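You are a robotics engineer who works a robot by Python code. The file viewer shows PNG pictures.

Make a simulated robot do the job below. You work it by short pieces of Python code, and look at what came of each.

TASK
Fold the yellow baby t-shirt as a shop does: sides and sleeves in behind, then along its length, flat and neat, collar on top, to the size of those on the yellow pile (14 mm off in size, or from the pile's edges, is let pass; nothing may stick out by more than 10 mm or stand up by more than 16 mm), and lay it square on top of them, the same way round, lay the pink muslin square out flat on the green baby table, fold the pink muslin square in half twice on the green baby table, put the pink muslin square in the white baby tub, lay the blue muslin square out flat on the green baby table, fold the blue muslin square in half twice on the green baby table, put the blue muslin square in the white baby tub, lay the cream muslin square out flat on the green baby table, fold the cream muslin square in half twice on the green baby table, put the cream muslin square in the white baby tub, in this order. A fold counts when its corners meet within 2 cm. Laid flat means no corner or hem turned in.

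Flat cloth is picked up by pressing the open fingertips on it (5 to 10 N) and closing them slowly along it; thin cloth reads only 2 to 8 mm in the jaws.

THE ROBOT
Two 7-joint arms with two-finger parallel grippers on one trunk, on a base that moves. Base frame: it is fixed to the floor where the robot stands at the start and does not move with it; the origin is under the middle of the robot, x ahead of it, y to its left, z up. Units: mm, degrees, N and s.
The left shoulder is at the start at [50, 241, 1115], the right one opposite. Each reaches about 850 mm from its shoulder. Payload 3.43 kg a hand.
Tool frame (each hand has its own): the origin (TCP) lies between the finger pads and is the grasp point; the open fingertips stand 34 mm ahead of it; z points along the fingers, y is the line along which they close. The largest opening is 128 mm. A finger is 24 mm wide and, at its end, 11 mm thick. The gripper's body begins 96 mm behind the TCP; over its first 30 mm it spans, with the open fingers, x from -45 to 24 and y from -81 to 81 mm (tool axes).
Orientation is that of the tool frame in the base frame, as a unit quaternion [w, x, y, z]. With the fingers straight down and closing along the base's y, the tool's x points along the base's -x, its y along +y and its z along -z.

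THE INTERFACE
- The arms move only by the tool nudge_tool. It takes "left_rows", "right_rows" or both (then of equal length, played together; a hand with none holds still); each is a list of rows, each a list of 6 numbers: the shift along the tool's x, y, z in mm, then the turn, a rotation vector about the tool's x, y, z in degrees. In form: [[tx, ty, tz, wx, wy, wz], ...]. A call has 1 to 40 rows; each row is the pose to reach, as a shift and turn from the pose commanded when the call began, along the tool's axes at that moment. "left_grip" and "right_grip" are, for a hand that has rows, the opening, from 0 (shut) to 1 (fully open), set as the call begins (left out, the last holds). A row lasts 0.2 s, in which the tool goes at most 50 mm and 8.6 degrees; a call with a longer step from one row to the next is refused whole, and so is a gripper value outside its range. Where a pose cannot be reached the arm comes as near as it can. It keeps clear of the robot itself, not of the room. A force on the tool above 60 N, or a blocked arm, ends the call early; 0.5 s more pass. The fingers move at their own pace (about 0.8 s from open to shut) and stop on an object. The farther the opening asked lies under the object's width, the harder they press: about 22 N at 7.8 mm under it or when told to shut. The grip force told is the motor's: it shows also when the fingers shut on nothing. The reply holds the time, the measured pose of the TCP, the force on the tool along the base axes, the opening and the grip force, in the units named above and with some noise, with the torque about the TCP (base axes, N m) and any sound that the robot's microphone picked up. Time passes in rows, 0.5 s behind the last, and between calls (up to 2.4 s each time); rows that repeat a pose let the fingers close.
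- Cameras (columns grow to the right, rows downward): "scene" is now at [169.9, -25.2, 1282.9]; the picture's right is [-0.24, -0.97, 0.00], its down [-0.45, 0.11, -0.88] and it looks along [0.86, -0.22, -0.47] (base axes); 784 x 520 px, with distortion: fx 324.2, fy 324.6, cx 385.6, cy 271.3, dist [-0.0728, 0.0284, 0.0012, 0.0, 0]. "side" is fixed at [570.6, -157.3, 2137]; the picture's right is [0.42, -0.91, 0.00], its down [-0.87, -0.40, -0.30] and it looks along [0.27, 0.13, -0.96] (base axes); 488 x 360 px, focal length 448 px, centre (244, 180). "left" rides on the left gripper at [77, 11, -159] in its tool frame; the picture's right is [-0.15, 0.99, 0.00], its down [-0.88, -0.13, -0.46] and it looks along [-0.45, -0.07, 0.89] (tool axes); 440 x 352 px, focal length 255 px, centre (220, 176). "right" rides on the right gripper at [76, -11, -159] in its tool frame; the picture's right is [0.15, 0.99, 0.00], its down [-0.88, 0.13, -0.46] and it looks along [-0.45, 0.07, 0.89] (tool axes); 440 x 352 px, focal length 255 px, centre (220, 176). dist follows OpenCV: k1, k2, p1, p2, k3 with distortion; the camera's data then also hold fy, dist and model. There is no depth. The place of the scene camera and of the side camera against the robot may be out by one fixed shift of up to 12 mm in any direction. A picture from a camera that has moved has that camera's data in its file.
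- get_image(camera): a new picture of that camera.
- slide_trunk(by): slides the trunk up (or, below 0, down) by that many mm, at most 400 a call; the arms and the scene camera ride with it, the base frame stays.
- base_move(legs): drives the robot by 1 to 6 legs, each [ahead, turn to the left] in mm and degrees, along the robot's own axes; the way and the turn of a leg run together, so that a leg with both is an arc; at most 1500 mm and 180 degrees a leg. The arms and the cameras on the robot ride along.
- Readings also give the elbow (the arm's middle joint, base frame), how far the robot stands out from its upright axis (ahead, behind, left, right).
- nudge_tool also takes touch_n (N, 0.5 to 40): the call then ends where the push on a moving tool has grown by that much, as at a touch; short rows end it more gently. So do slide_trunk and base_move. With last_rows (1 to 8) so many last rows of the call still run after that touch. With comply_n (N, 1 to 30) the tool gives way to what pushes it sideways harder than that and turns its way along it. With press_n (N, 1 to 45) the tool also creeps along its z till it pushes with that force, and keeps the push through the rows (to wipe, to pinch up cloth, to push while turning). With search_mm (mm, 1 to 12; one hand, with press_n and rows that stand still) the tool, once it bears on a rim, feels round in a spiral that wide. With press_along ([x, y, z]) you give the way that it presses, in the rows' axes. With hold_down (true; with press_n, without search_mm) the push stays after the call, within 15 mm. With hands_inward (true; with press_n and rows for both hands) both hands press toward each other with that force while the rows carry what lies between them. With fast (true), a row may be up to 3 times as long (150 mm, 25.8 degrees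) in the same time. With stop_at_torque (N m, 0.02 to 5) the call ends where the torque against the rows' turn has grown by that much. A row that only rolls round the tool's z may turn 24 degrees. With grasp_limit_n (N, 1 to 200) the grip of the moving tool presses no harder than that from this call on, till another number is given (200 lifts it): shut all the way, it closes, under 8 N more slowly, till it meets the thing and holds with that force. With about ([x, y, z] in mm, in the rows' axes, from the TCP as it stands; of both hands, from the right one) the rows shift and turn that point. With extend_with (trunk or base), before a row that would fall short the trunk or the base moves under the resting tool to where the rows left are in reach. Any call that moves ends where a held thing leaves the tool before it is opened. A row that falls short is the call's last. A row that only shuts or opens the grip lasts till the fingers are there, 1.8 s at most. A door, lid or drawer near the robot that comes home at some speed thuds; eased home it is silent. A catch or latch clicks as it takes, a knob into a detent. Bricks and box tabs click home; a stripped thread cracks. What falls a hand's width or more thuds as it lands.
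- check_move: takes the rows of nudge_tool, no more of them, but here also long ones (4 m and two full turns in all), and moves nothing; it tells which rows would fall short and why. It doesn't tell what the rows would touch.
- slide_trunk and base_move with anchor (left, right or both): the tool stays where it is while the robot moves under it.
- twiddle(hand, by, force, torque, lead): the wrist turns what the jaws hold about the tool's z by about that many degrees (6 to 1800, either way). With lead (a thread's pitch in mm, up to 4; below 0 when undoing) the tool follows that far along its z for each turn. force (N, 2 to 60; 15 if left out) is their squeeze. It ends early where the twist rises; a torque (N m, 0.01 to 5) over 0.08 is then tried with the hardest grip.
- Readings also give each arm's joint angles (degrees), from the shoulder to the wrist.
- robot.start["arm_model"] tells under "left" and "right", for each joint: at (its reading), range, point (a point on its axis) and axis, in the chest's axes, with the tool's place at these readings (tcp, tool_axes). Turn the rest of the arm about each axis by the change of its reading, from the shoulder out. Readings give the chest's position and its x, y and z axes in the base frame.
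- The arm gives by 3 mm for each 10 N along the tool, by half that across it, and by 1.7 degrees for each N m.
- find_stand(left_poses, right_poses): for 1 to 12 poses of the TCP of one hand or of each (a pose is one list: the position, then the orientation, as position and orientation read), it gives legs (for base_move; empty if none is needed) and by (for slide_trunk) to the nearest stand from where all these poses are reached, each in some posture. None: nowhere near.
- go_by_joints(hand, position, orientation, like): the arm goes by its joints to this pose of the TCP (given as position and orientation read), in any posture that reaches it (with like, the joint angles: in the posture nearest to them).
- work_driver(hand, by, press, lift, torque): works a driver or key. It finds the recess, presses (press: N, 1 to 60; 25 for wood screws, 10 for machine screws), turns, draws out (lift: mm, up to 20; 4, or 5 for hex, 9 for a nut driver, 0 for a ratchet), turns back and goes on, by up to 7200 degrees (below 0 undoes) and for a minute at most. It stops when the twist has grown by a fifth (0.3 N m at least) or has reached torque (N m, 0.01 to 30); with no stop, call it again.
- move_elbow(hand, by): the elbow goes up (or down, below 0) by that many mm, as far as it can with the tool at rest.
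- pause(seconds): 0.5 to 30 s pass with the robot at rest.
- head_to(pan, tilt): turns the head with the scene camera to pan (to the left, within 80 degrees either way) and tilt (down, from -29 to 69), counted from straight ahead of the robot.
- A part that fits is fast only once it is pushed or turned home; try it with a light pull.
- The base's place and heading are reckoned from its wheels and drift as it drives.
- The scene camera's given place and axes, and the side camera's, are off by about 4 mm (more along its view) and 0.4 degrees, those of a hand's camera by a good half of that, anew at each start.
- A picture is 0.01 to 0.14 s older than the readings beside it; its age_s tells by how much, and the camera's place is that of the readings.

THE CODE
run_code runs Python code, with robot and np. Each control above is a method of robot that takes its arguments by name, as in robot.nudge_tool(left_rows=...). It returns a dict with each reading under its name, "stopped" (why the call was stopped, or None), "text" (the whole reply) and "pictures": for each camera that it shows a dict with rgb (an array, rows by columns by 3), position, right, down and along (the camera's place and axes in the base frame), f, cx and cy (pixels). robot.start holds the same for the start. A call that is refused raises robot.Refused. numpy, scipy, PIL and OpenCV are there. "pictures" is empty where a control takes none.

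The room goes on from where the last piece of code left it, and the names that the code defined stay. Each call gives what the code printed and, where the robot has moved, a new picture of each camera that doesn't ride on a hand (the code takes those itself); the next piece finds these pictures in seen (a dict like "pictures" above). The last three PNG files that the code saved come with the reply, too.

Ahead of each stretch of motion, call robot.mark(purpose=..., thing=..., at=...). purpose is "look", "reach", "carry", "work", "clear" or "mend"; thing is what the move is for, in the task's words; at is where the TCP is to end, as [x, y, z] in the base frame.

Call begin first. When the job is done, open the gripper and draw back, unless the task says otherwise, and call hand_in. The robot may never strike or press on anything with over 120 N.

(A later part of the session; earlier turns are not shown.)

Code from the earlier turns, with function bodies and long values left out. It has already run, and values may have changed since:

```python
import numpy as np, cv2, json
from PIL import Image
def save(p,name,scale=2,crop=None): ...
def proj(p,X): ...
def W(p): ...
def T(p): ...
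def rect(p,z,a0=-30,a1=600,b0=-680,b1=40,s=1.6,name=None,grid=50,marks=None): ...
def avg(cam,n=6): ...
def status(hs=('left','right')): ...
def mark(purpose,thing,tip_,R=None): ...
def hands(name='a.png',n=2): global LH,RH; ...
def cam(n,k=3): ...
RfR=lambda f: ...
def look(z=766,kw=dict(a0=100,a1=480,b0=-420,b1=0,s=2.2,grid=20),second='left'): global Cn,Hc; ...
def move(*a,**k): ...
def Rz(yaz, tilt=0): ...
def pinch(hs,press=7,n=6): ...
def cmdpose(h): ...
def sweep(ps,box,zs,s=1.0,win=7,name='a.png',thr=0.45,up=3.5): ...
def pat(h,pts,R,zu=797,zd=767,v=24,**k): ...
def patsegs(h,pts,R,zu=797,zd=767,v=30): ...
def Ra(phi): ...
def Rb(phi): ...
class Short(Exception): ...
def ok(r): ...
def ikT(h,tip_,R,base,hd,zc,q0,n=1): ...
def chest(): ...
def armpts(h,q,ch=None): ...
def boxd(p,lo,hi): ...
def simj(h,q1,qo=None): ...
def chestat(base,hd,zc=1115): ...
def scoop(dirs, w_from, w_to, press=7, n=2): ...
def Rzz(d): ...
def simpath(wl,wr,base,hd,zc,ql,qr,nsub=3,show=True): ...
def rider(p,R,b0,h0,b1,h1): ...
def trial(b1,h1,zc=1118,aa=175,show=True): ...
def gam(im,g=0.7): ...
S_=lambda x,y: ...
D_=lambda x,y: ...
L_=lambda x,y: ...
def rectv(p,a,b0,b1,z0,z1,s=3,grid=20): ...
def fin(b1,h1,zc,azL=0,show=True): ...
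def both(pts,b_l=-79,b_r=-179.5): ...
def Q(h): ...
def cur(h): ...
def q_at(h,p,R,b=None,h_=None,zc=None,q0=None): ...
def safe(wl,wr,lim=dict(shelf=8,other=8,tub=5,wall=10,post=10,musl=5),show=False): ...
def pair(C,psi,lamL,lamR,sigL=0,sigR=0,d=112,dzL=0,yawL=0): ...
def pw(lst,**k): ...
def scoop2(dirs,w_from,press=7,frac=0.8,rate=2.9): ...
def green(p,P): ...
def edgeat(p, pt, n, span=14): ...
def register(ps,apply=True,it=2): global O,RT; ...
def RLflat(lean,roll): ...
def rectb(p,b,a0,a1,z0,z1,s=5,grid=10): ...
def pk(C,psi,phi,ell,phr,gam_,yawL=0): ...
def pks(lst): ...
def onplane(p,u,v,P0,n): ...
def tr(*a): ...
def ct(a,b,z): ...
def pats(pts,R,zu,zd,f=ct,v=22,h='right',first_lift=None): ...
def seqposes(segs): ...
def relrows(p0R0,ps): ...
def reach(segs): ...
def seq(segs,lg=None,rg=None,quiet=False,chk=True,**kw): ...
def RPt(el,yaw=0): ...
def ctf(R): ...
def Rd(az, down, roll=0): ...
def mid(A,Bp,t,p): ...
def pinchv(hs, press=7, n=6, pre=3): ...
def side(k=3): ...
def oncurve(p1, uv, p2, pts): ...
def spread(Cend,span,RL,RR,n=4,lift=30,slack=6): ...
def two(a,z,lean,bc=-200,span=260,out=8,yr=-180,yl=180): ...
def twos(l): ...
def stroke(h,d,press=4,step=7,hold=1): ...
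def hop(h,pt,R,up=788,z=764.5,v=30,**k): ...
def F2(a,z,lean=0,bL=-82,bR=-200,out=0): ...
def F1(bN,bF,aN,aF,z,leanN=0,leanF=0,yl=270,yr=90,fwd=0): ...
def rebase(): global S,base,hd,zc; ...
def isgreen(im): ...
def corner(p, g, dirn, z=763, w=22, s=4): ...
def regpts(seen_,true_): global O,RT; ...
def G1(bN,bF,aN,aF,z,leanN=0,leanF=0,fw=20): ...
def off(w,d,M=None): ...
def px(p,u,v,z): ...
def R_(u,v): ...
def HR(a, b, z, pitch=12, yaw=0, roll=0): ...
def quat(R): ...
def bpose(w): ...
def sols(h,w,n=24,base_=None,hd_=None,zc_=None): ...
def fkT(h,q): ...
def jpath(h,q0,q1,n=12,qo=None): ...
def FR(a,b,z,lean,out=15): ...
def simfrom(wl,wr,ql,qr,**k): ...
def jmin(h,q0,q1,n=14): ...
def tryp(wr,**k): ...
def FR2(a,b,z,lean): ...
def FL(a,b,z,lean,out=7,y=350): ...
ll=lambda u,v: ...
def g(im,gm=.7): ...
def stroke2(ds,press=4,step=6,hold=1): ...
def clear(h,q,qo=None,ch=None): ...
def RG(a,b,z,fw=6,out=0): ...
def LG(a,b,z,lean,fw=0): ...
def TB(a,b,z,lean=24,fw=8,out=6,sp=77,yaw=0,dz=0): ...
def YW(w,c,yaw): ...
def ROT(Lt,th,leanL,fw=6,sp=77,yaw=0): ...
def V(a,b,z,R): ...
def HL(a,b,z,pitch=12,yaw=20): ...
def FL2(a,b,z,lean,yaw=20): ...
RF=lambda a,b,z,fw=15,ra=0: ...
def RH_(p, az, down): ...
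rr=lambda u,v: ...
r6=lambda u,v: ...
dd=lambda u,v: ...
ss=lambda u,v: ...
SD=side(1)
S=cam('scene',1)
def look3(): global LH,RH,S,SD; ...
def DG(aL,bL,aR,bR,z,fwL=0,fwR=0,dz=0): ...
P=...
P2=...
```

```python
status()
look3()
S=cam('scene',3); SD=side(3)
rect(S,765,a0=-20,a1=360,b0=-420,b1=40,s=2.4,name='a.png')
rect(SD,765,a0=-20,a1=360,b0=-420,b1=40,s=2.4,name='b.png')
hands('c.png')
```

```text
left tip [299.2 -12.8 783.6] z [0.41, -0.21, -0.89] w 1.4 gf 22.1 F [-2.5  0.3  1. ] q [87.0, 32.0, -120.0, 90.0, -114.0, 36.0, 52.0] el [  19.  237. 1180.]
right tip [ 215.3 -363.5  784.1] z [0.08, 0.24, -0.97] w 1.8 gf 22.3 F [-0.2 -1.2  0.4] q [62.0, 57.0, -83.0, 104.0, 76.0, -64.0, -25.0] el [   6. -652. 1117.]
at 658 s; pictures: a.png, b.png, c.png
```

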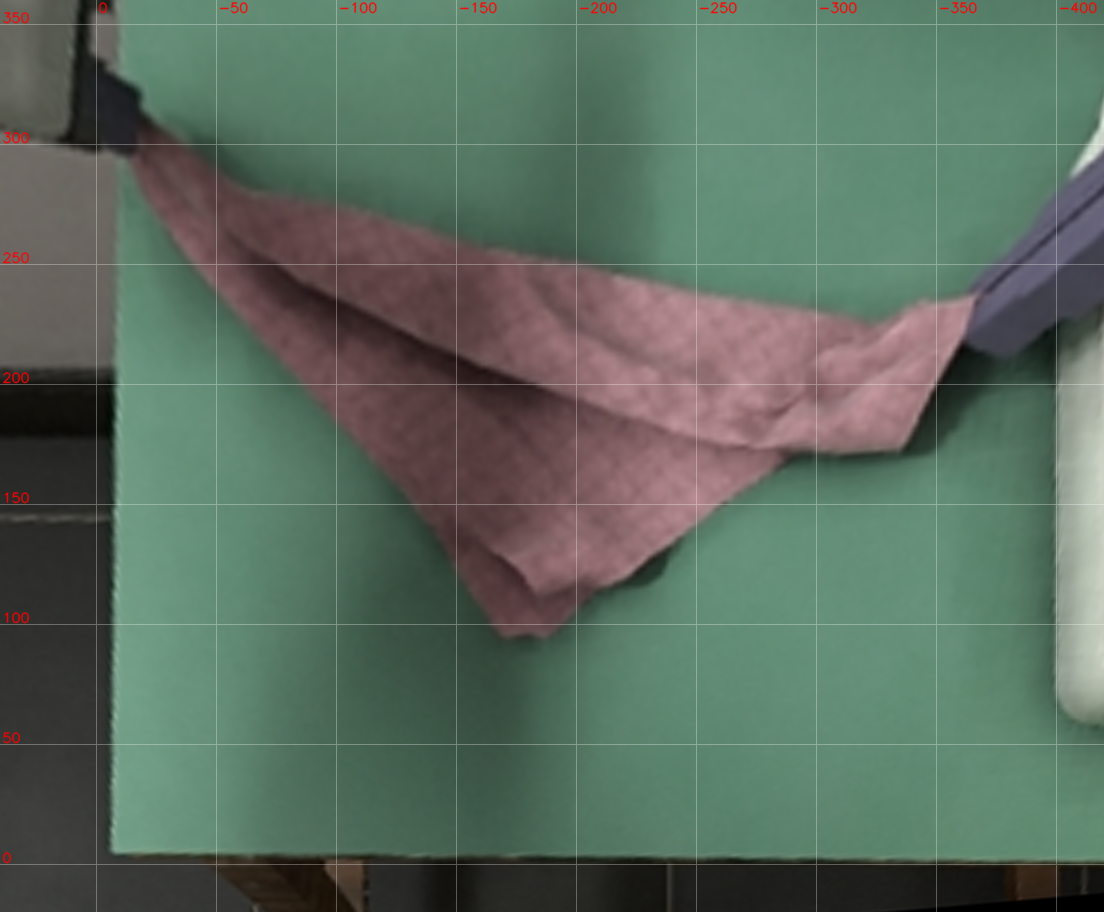

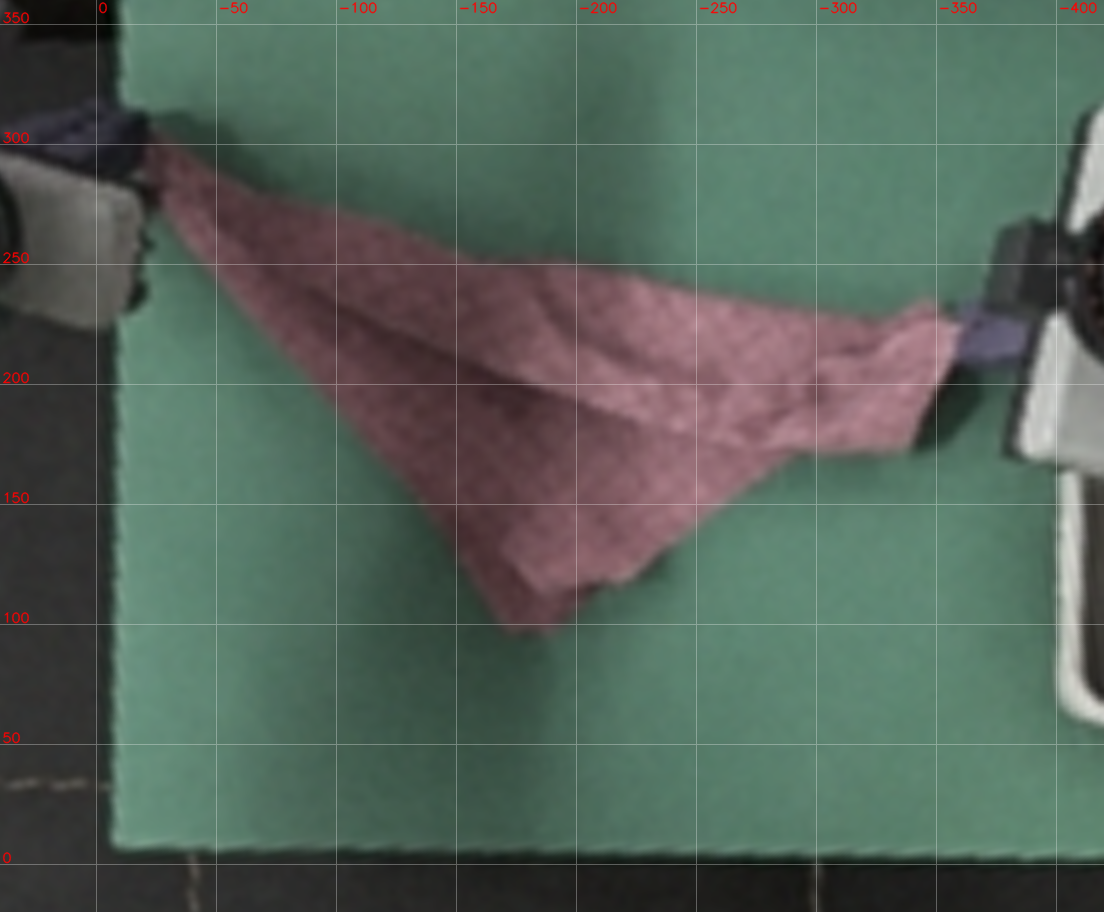

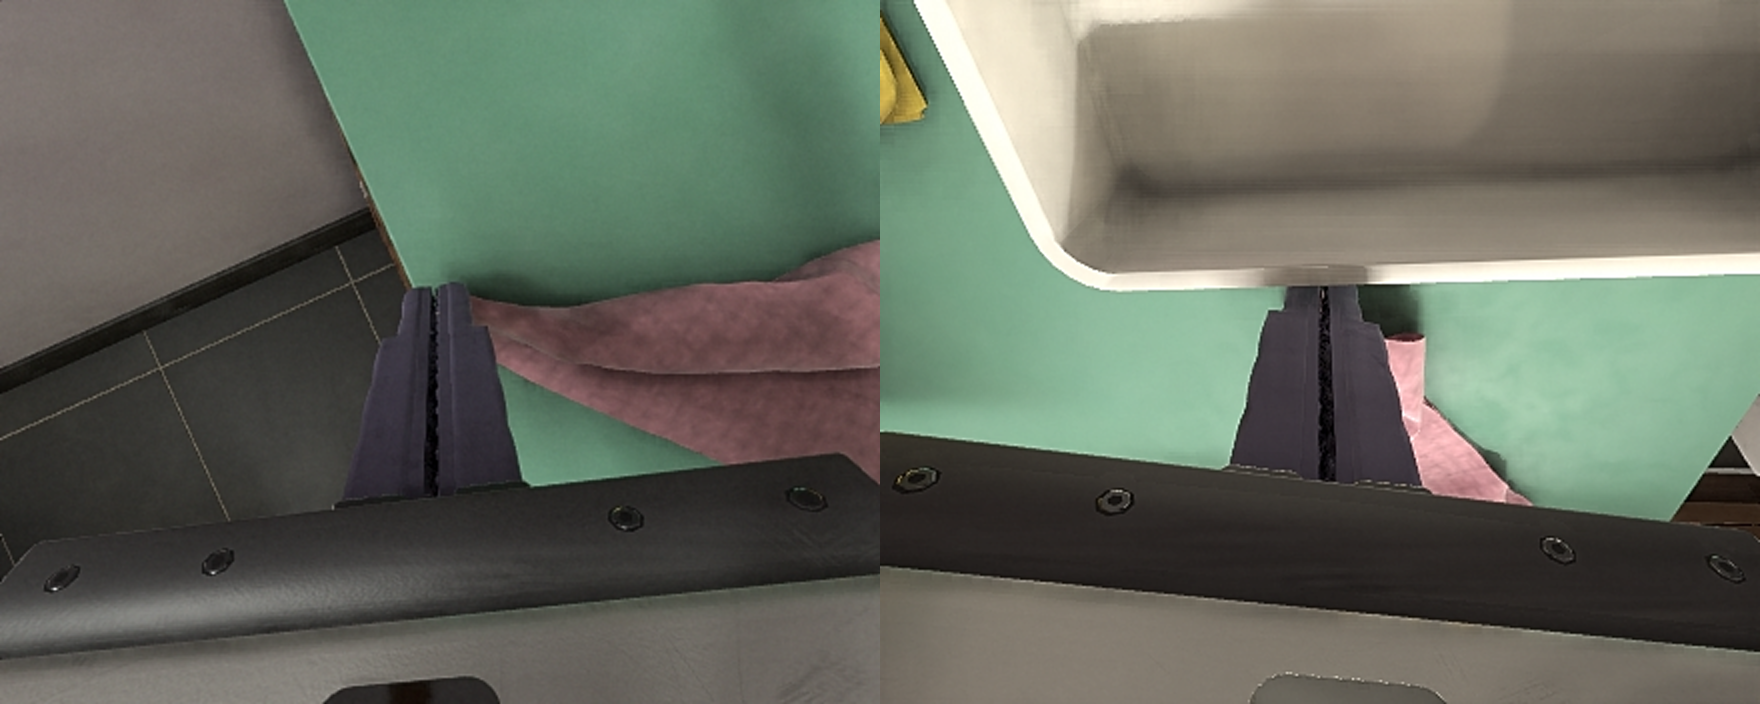

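```python
S=cam('scene',6); SD=side(6)
uv=proj(S,W(np.array([130,-190,765.])))[0]; print(uv)
u,v=int(uv[0]),int(uv[1])
im=S['rgb'][max(0,v-70):v+45,u-90:u+90]
save(g(im,0.8),'a.png',7)
rect(S,765,a0=60,a1=220,b0=-310,b1=-100,s=5,name='b.png',grid=20)
rect(SD,765,a0=60,a1=220,b0=-310,b1=-100,s=5,name='c.png',grid=20)
print(T(S['position']),T(SD['position']))
```

```text
[408.7 408.8]
[-101.7 -170.4 1336.4] [ -42.5 -252.7 2134.9]
at 658 s; pictures: a.png, b.png, c.png
```

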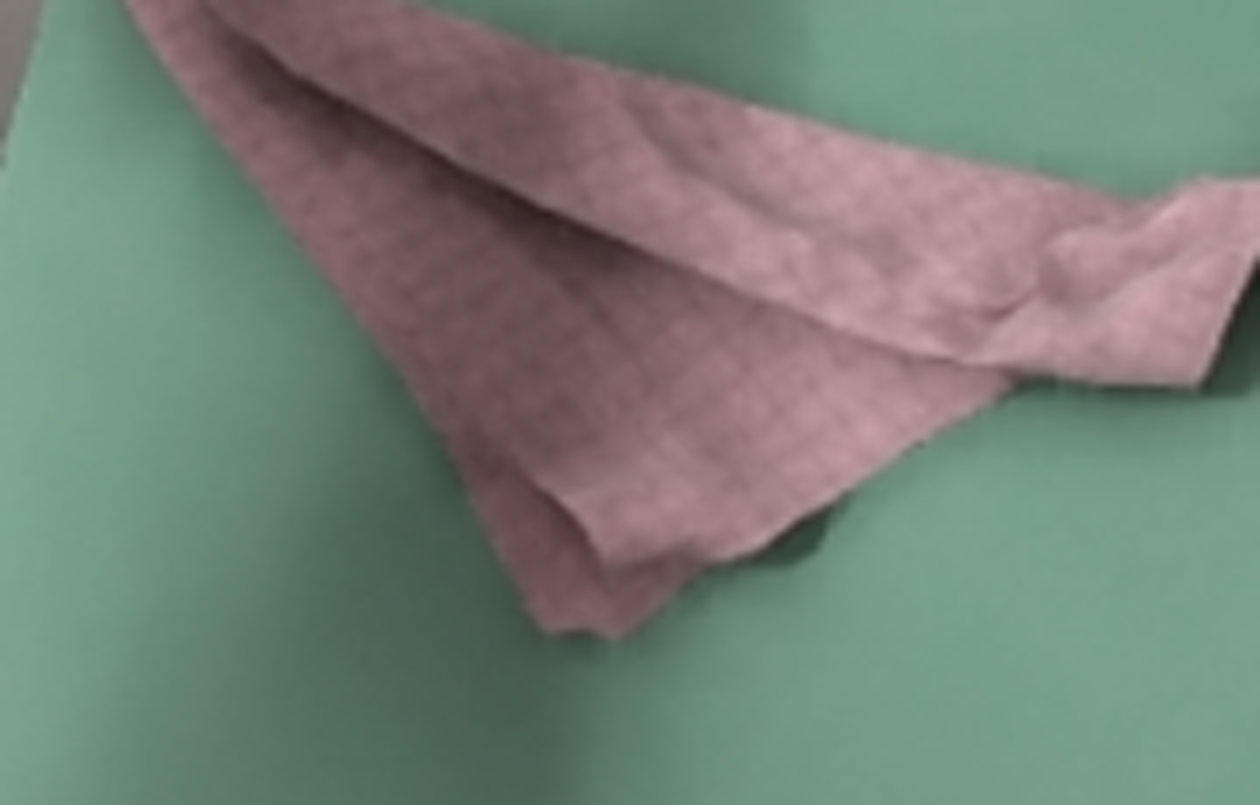

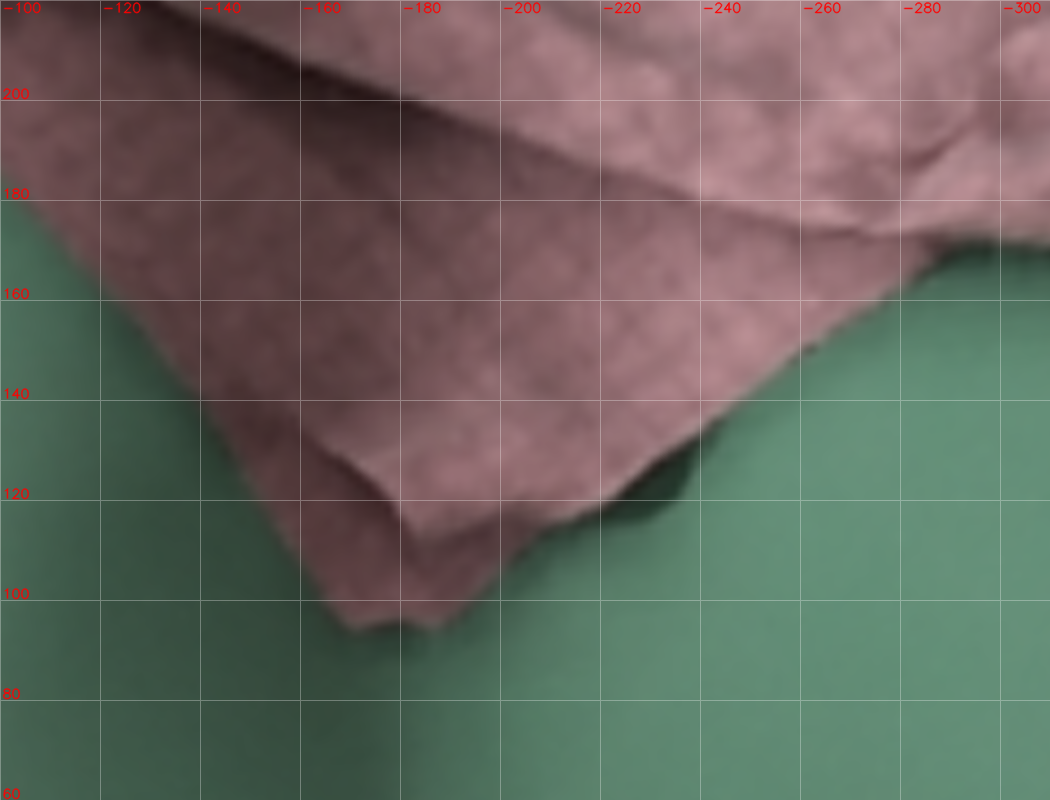

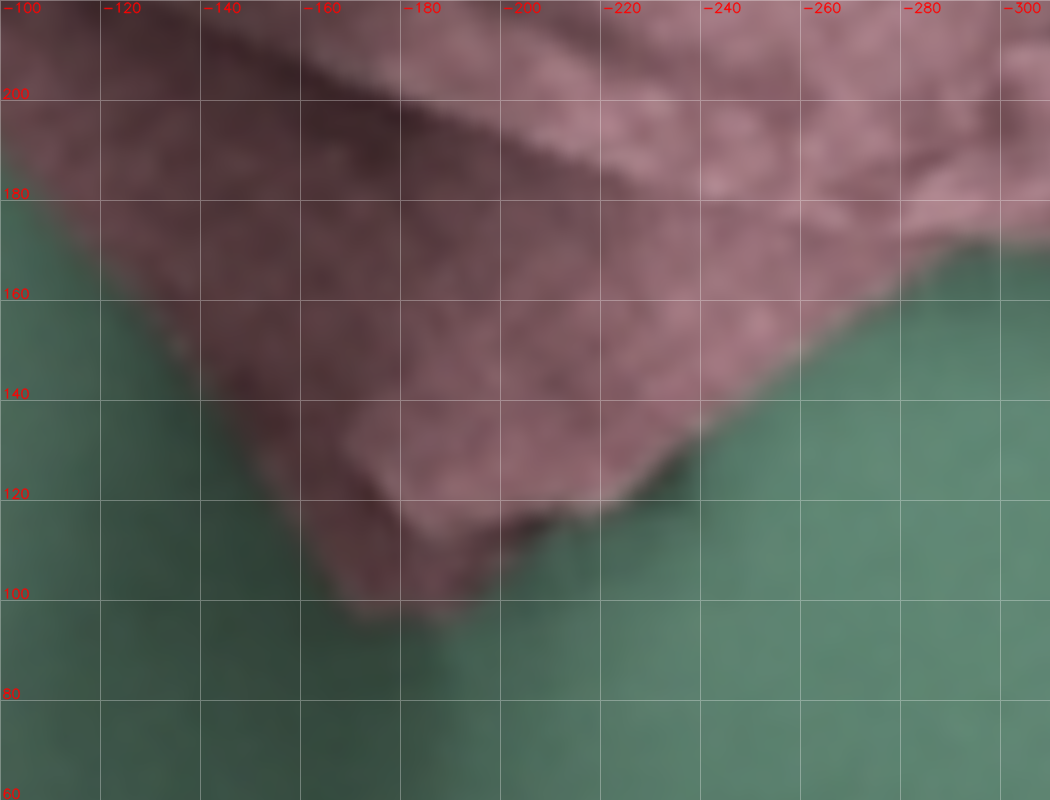

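```python
p,R=cur('left')
mark('mend','pink muslin square',(290,-30,774),R)
w=[V(290,-30,774,R)]
safe(w,None); seq([dict(left=w,v=20)],quiet=True)
R1=Rz(218,0)
mark('reach','pink muslin square',(116,-199,812),R1)
w1=[V(291,-24,779,R)]
w2=[V(285,-22,815,Rb(20)@Ra(-10)@Rz(254,0)),V(200,-110,835,Rb(10)@Ra(-6)@Rz(236,0)),V(116,-199,812,R1)]
safe(w1+w2,None)
seq([dict(left=w1,v=3,ease=False),dict(left=w2,v=35)],lg=28)
look3(); LH=avg('left',3)
save(g(LH['rgb'],0.8),'a.png',3)
rect(LH,768,a0=60,a1=220,b0=-310,b1=-100,s=5,name='b.png',grid=20)
```

```text
{'shelf': 67.0, 'musl': 143.0, 'tub': 13.0, 'table': 5.0, 'wall': 236.0, 'post': 213.0, 'pile': 104.0, 'other': 277.0}
{'shelf': 41.0, 'musl': 143.0, 'tub': 12.0, 'table': 5.0, 'wall': 233.0, 'post': 208.0, 'pile': 104.0, 'other': 73.0}
t 662.0 rows 14
left tip [ 115.3 -198.6  812.1] z [-0.0, 0.0, -1.0] w 28.4 gf 0.1 F [-0.3  0.3  2.7] q [93.0, -0.0, -116.0, 93.0, -88.0, 64.0, 34.0] el [  76.   71. 1211.]
at 662 s; pictures: scene, side, a.png, b.png
```

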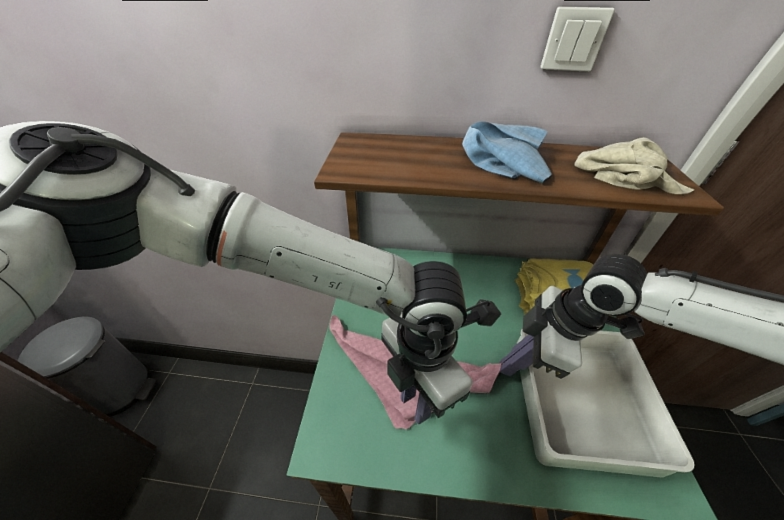

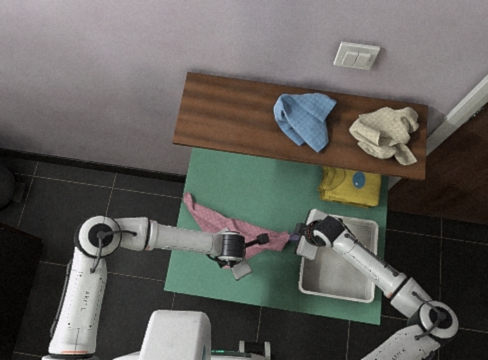

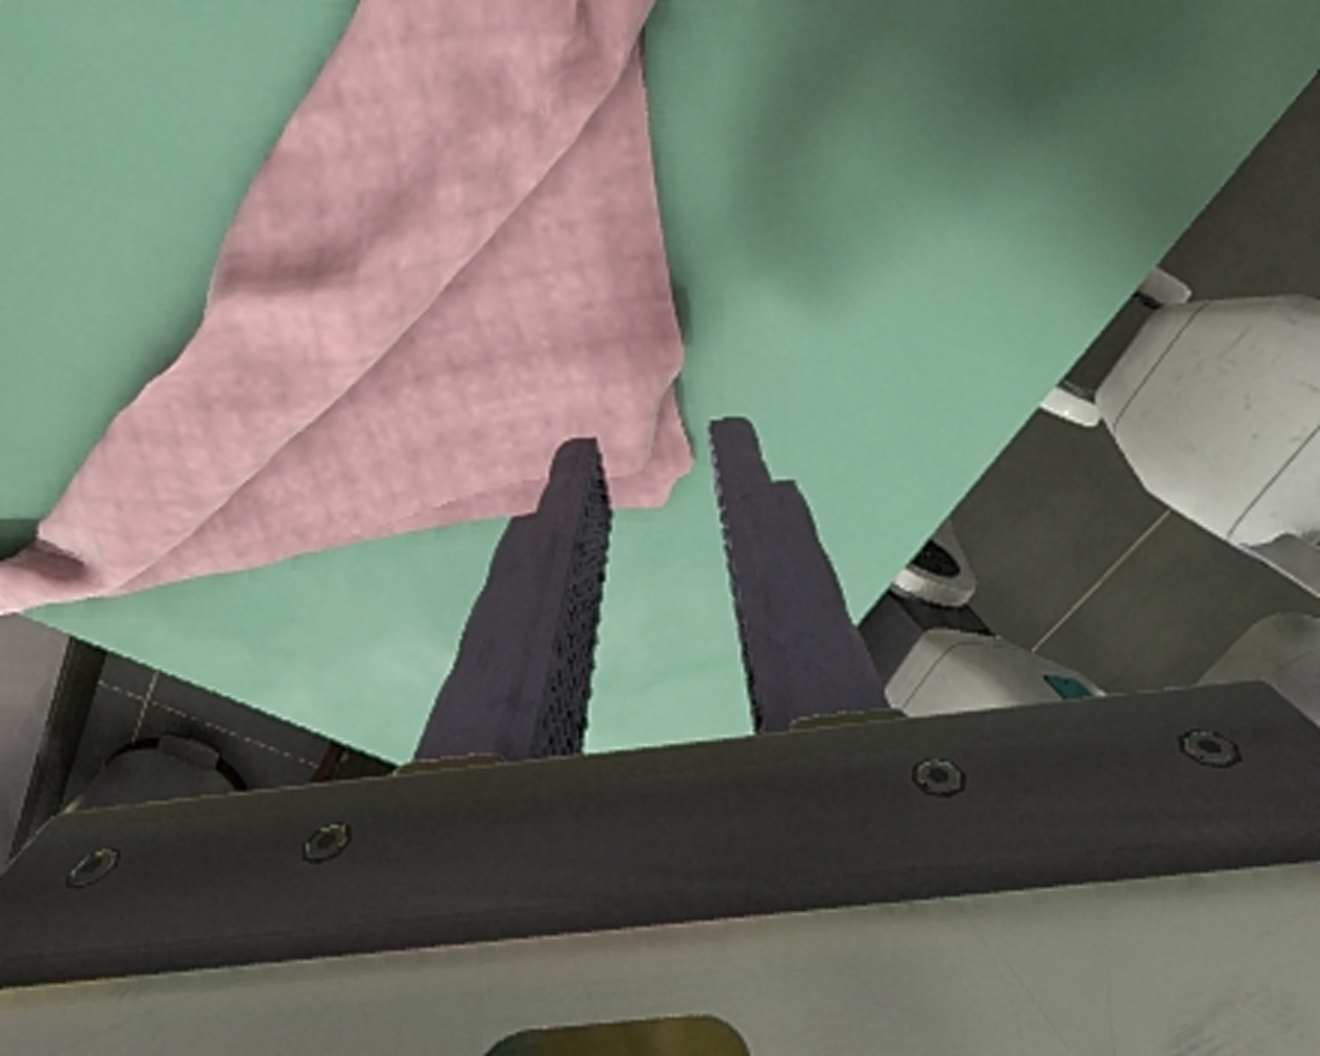

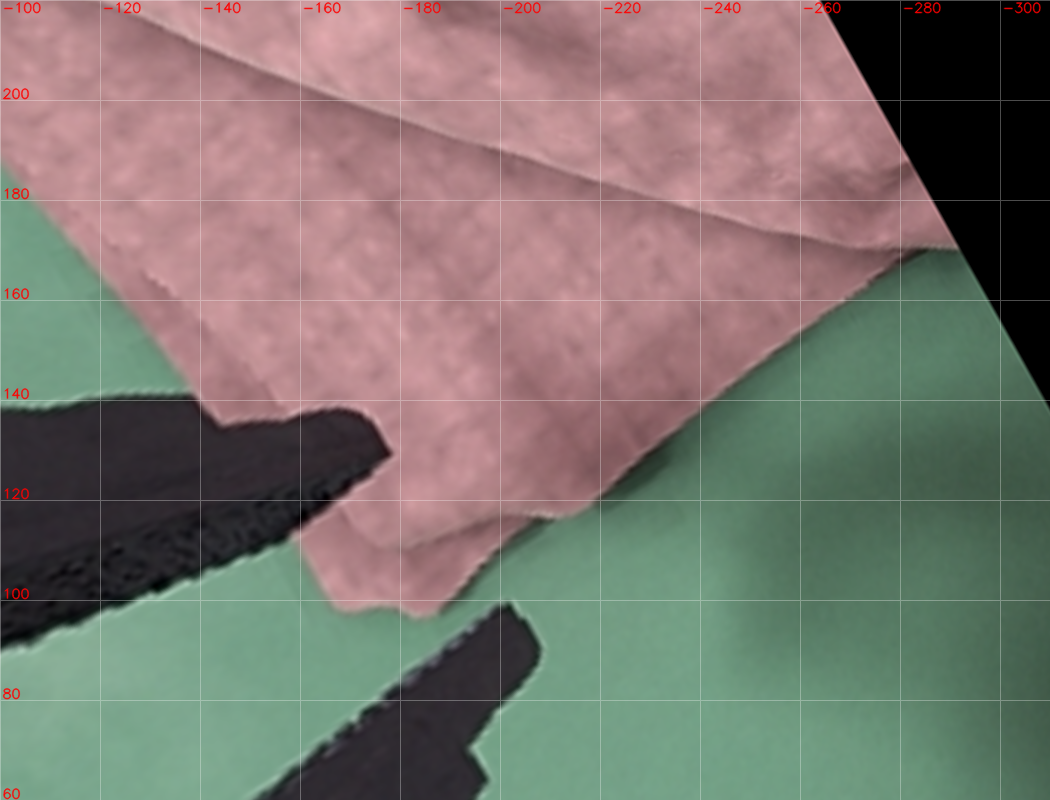

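```python
R1=Rz(217,0)
mark('reach','pink muslin square',(115.5,-205,764),R1)
w=[V(115.5,-204,790,R1),V(115.5,-205,765,R1)]
safe(w,None)
seq([dict(left=w,v=22)],lg=33,quiet=True)
pinchv(['left'])
LH=avg('left',2); save(g(LH['rgb'],0.8),'a.png',3)
```

```text
{'shelf': 107.0, 'musl': 143.0, 'tub': 13.0, 'table': 3.0, 'wall': 279.0, 'post': 371.0, 'pile': 104.0, 'other': 61.0}
pressed [([114.4, -204.4, 762.3], 1.5)]
t 666.7
left tip [ 114.6 -204.4  761.9] z [-0.0, 0.0, -1.0] w 2.0 gf 21.8 F [-0.4 -0.2  6.5] q [87.0, -3.0, -119.0, 87.0, -92.0, 61.0, 32.0] el [  76.   55. 1178.]
at 667 s; pictures: scene, side, a.png
```

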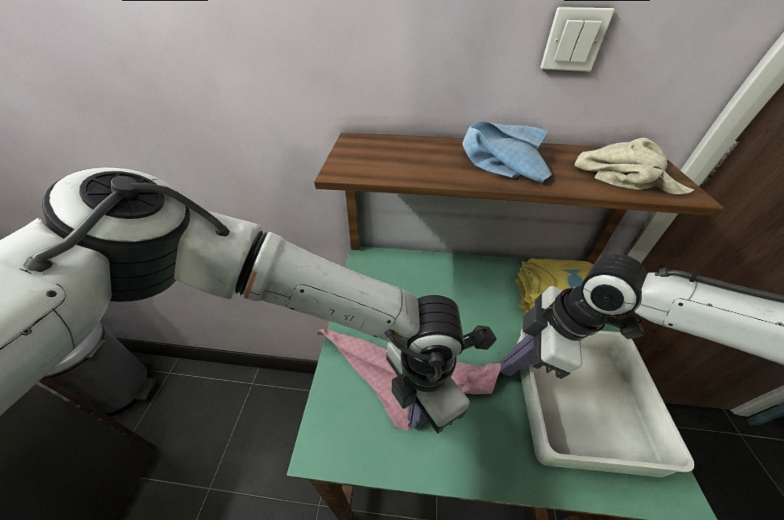

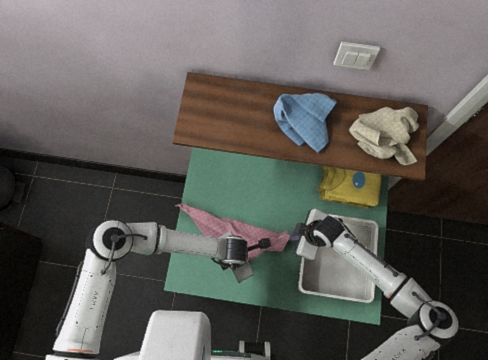

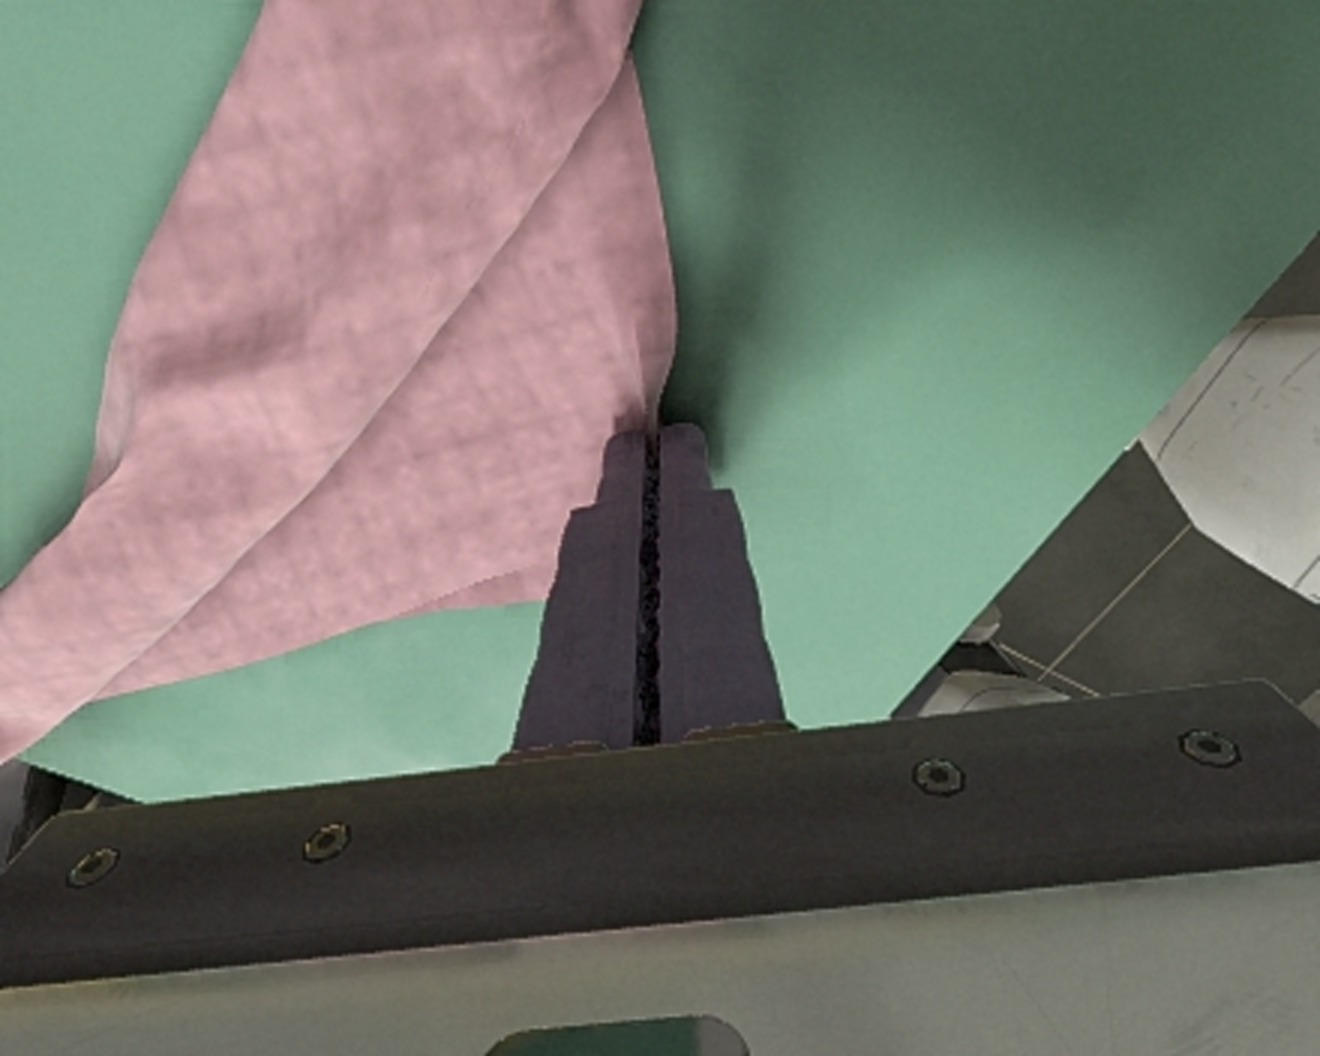

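```python
mark('work','pink muslin square',(45,-200,1075))
wl=[V(116,-200,790,Rz(216,0)),V(112,-160,860,Rb(-4)@Ra(-4)@Rz(208,0))]
wr=[V(212,-360,808,Rb(4)@Ra(14)@Rz(-190,0)),V(185,-355,866,Rb(-2)@Ra(12)@Rz(-180,0))]
safe(wl,wr); seq([dict(left=wl,right=wr,v=28)])
look3(); S=cam('scene',3)
save(g(S['rgb'],0.8),'a.png',4,(290,260,580,480)); hands('b.png',1)
```

```text
{'shelf': 89.0, 'musl': 128.0, 'tub': 13.0, 'table': 0.0, 'wall': 280.0, 'post': 347.0, 'pile': 104.0, 'other': 59.0}
t 669.0 rows 7
left tip [ 112.  -159.7  859.8] z [-0.07, -0.07, -1.0] w 2.0 gf 22.0 F [-1.3 -1.4  1.2] q [96.0, 12.0, -111.0, 100.0, -82.0, 66.0, 17.0] el [  66.  134. 1232.]
right tip [ 185.  -355.2  866.5] z [-0.03, 0.21, -0.98] w 1.8 gf 21.9 F [-1.4 -0.6 -0.4] q [71.0, 57.0, -80.0, 109.0, 86.0, -78.0, -34.0] el [  16. -652. 1149.]
at 669 s; pictures: scene, side, a.png, b.png
```

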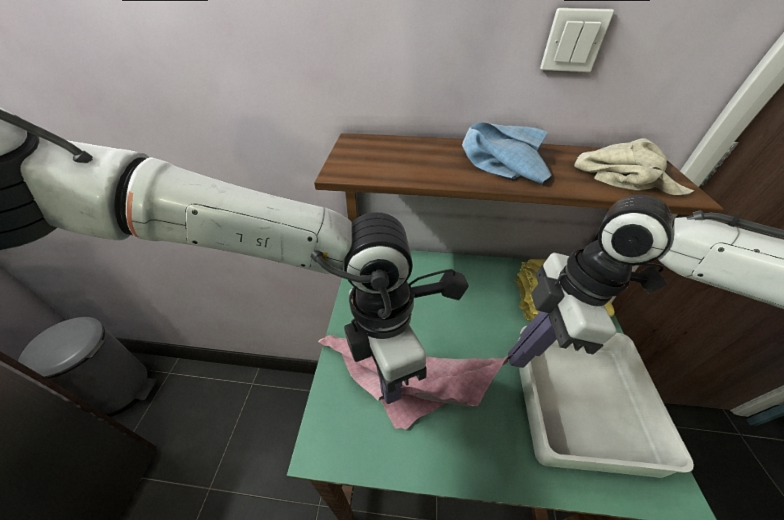

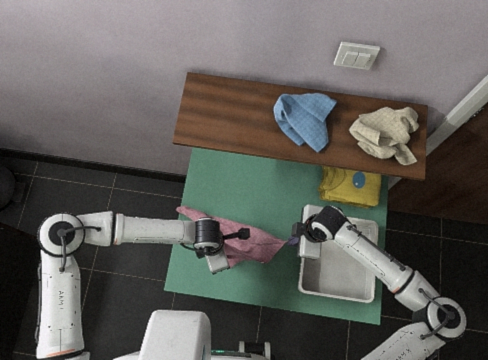

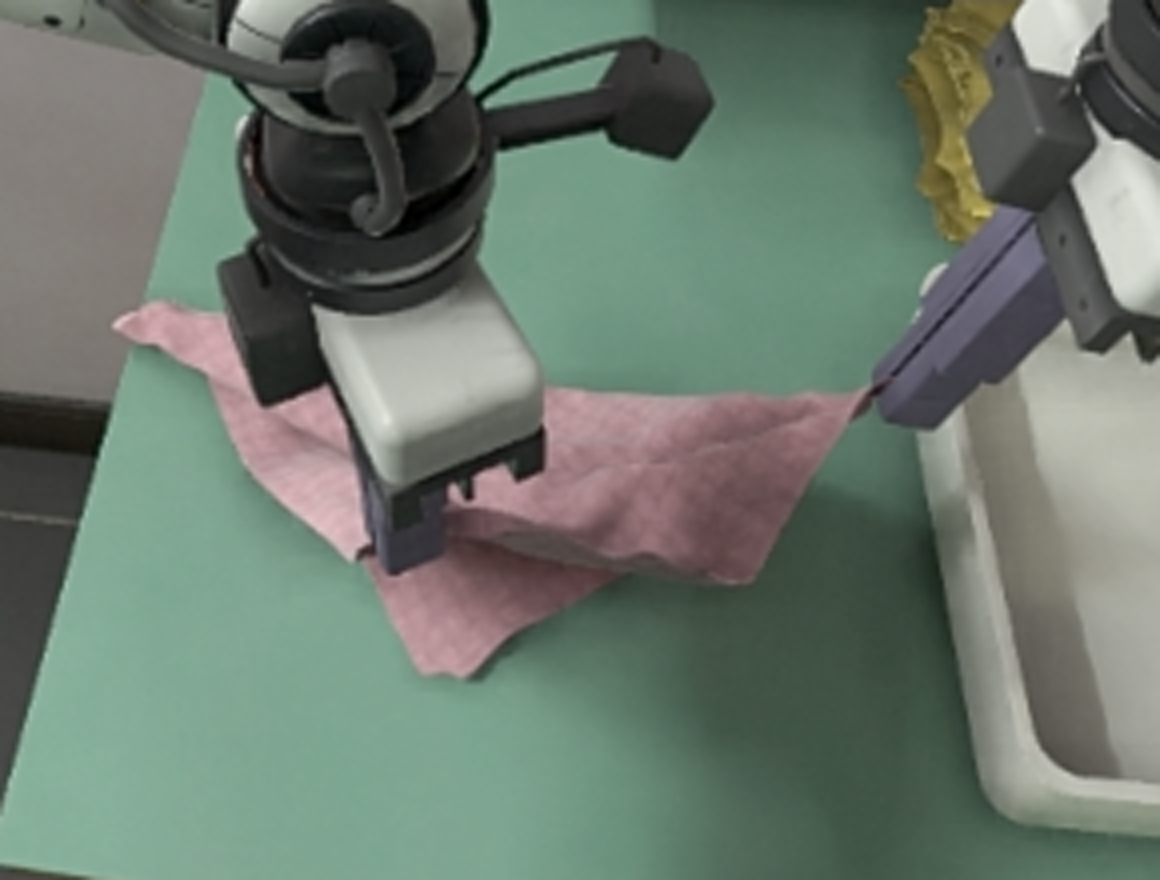

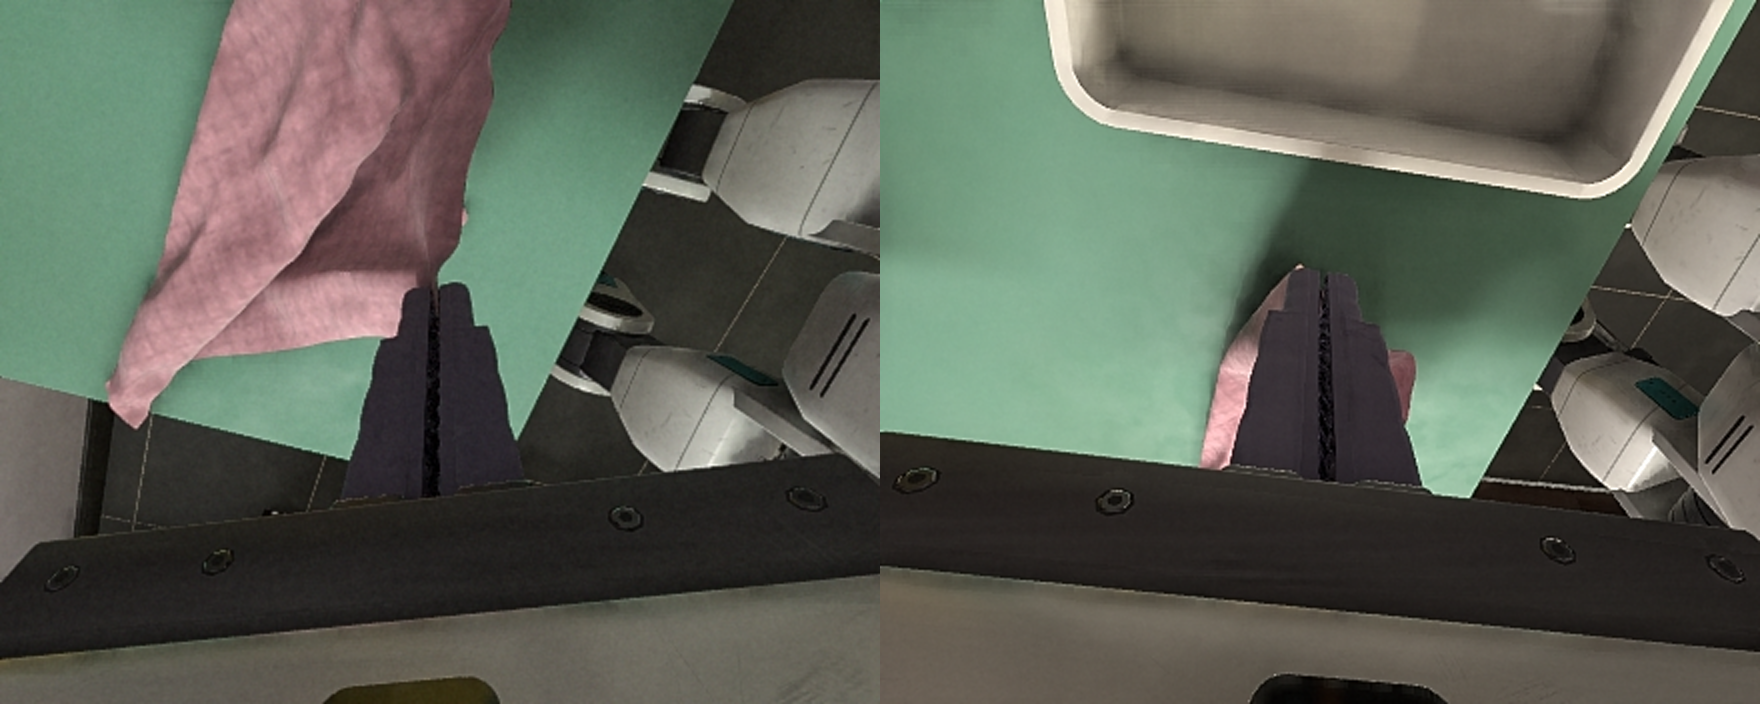

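```python
wl,wr=spread((45,-200,1075),254,Rb(-18)@Ra(-8)@Rz(180),Rb(-18)@Ra(8)@Rz(-180),lift=25)
safe(wl,wr); seq([dict(left=wl,right=wr,v=35)])
look3(); S=cam('scene',3)
save(g(S['rgb'],0.8),'a.png',3,(230,220,620,520)); hands('b.png',1)
```

```text
{'shelf': 92.0, 'musl': 128.0, 'tub': 44.0, 'table': 96.0, 'wall': 297.0, 'post': 348.0, 'pile': 150.0, 'other': 97.0}
t 671.5 rows 10
left tip [  44.8  -72.4 1074.6] z [-0.31, -0.14, -0.94] w 2.0 gf 22.3 F [-0.7 -1.6  1.5] q [110.0, 33.0, -90.0, 108.0, -51.0, 93.0, -19.0] el [   3.  237. 1297.]
right tip [  45.3 -327.1 1075.9] z [-0.31, 0.14, -0.94] w 1.8 gf 22.6 F [-0.4 -0.3  1.2] q [93.0, 52.0, -69.0, 120.0, 124.0, -105.0, -6.0] el [  44. -633. 1225.]
at 672 s; pictures: scene, side, a.png, b.png
```

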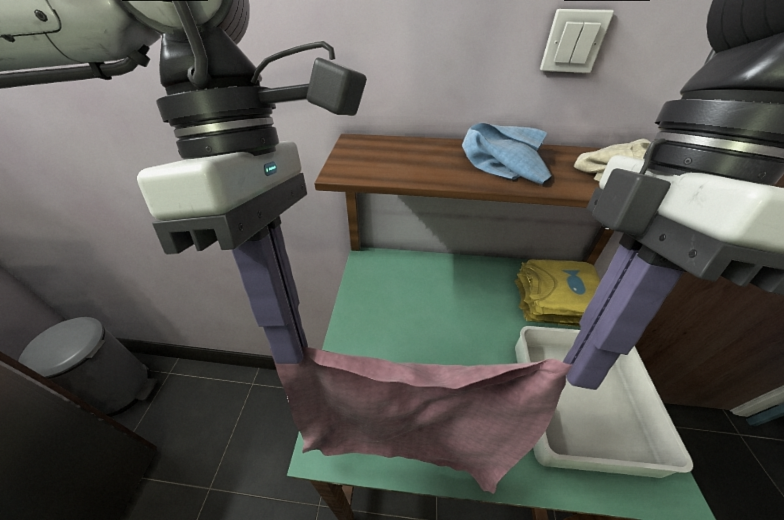

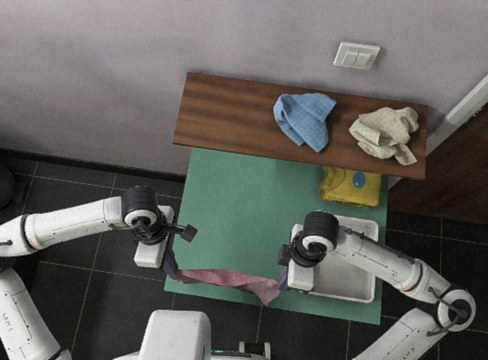

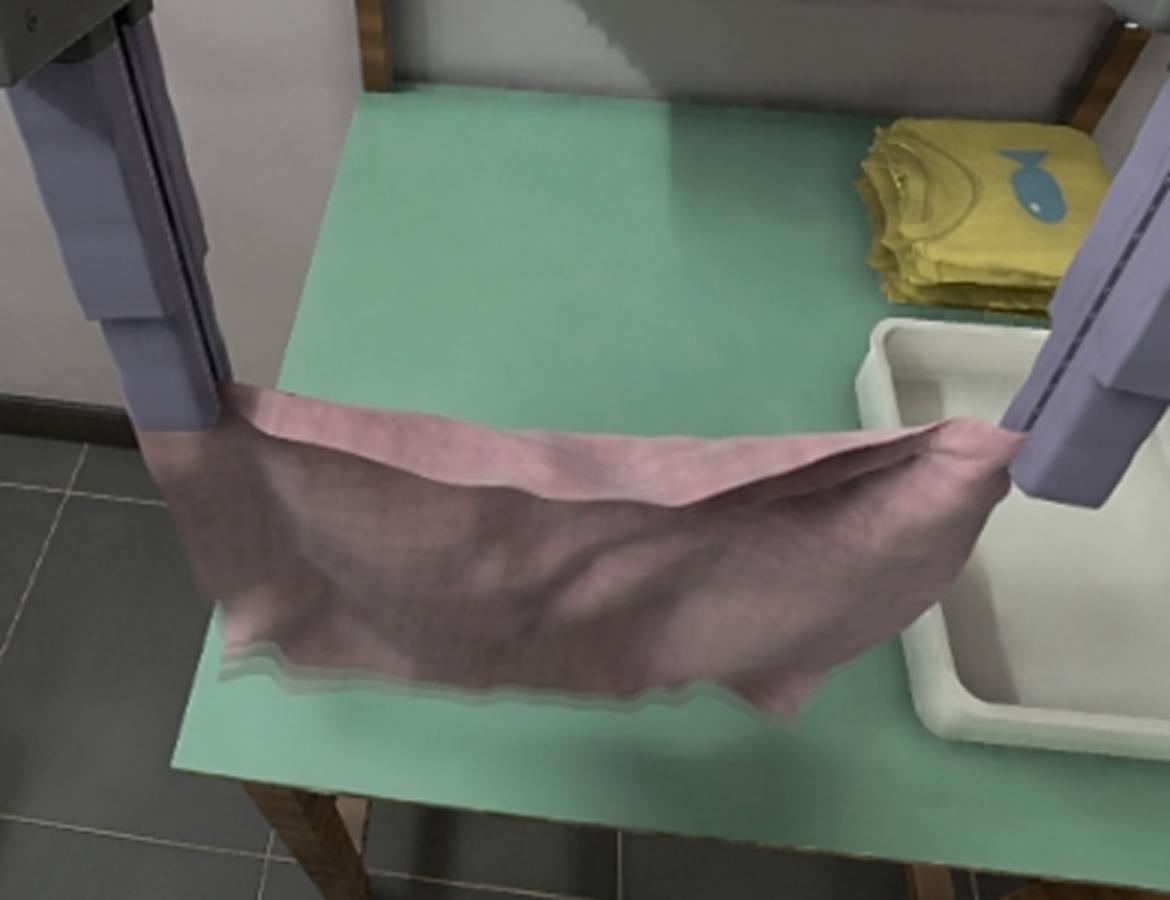

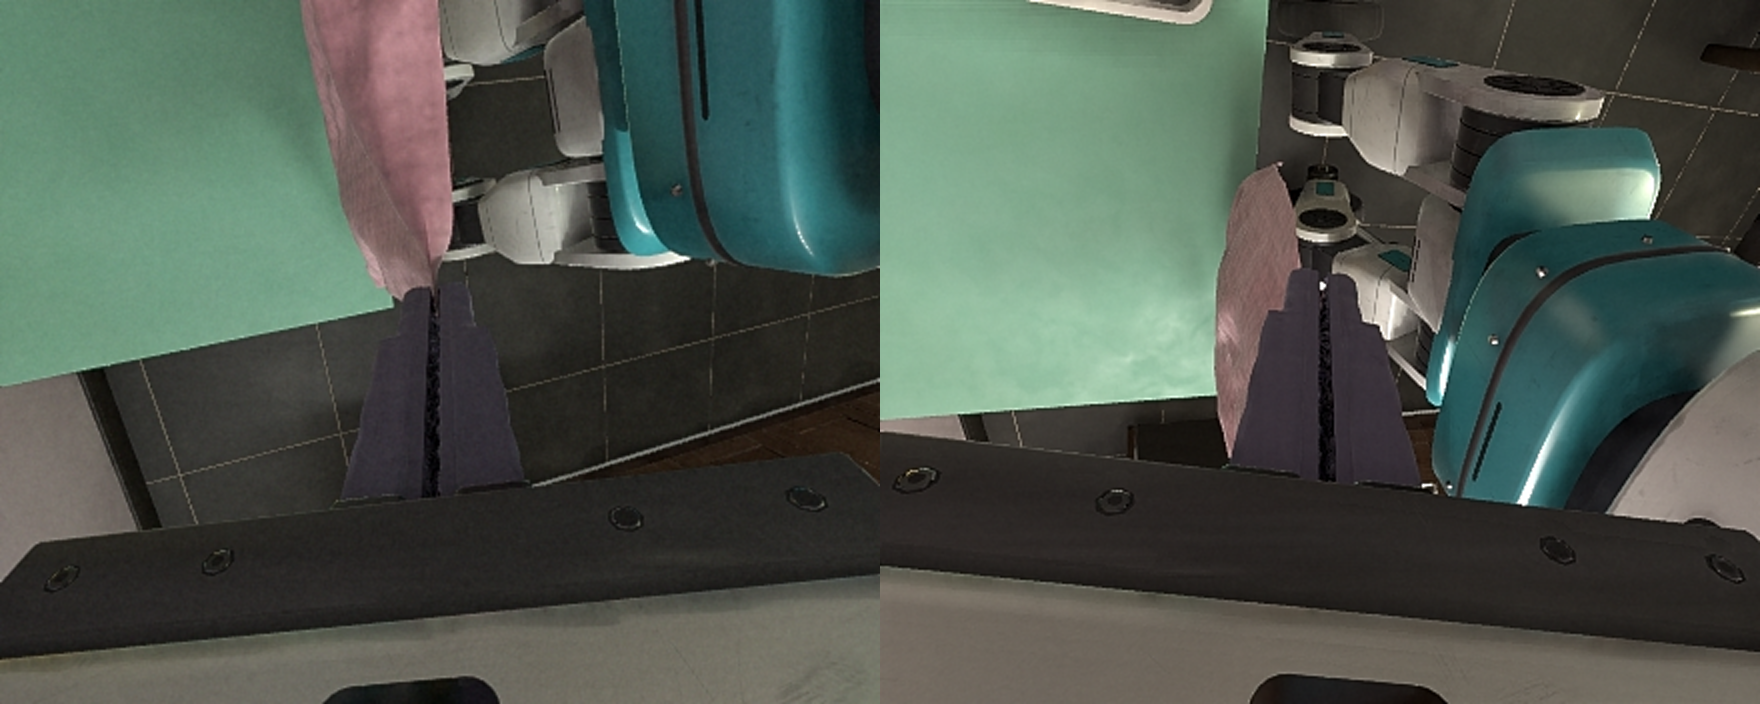

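```python
S=cam('scene',4); SD=side(4)
rect(SD,1065,a0=-40,a1=120,b0=-370,b1=-30,s=4,name='a.png',grid=20)
rect(S,1065,a0=-40,a1=120,b0=-370,b1=-30,s=4,name='b.png',grid=20)
save(g(S['rgb'],0.8),'c.png',4,(260,320,620,520))
```

```text
at 674 s; pictures: a.png, b.png, c.png
```

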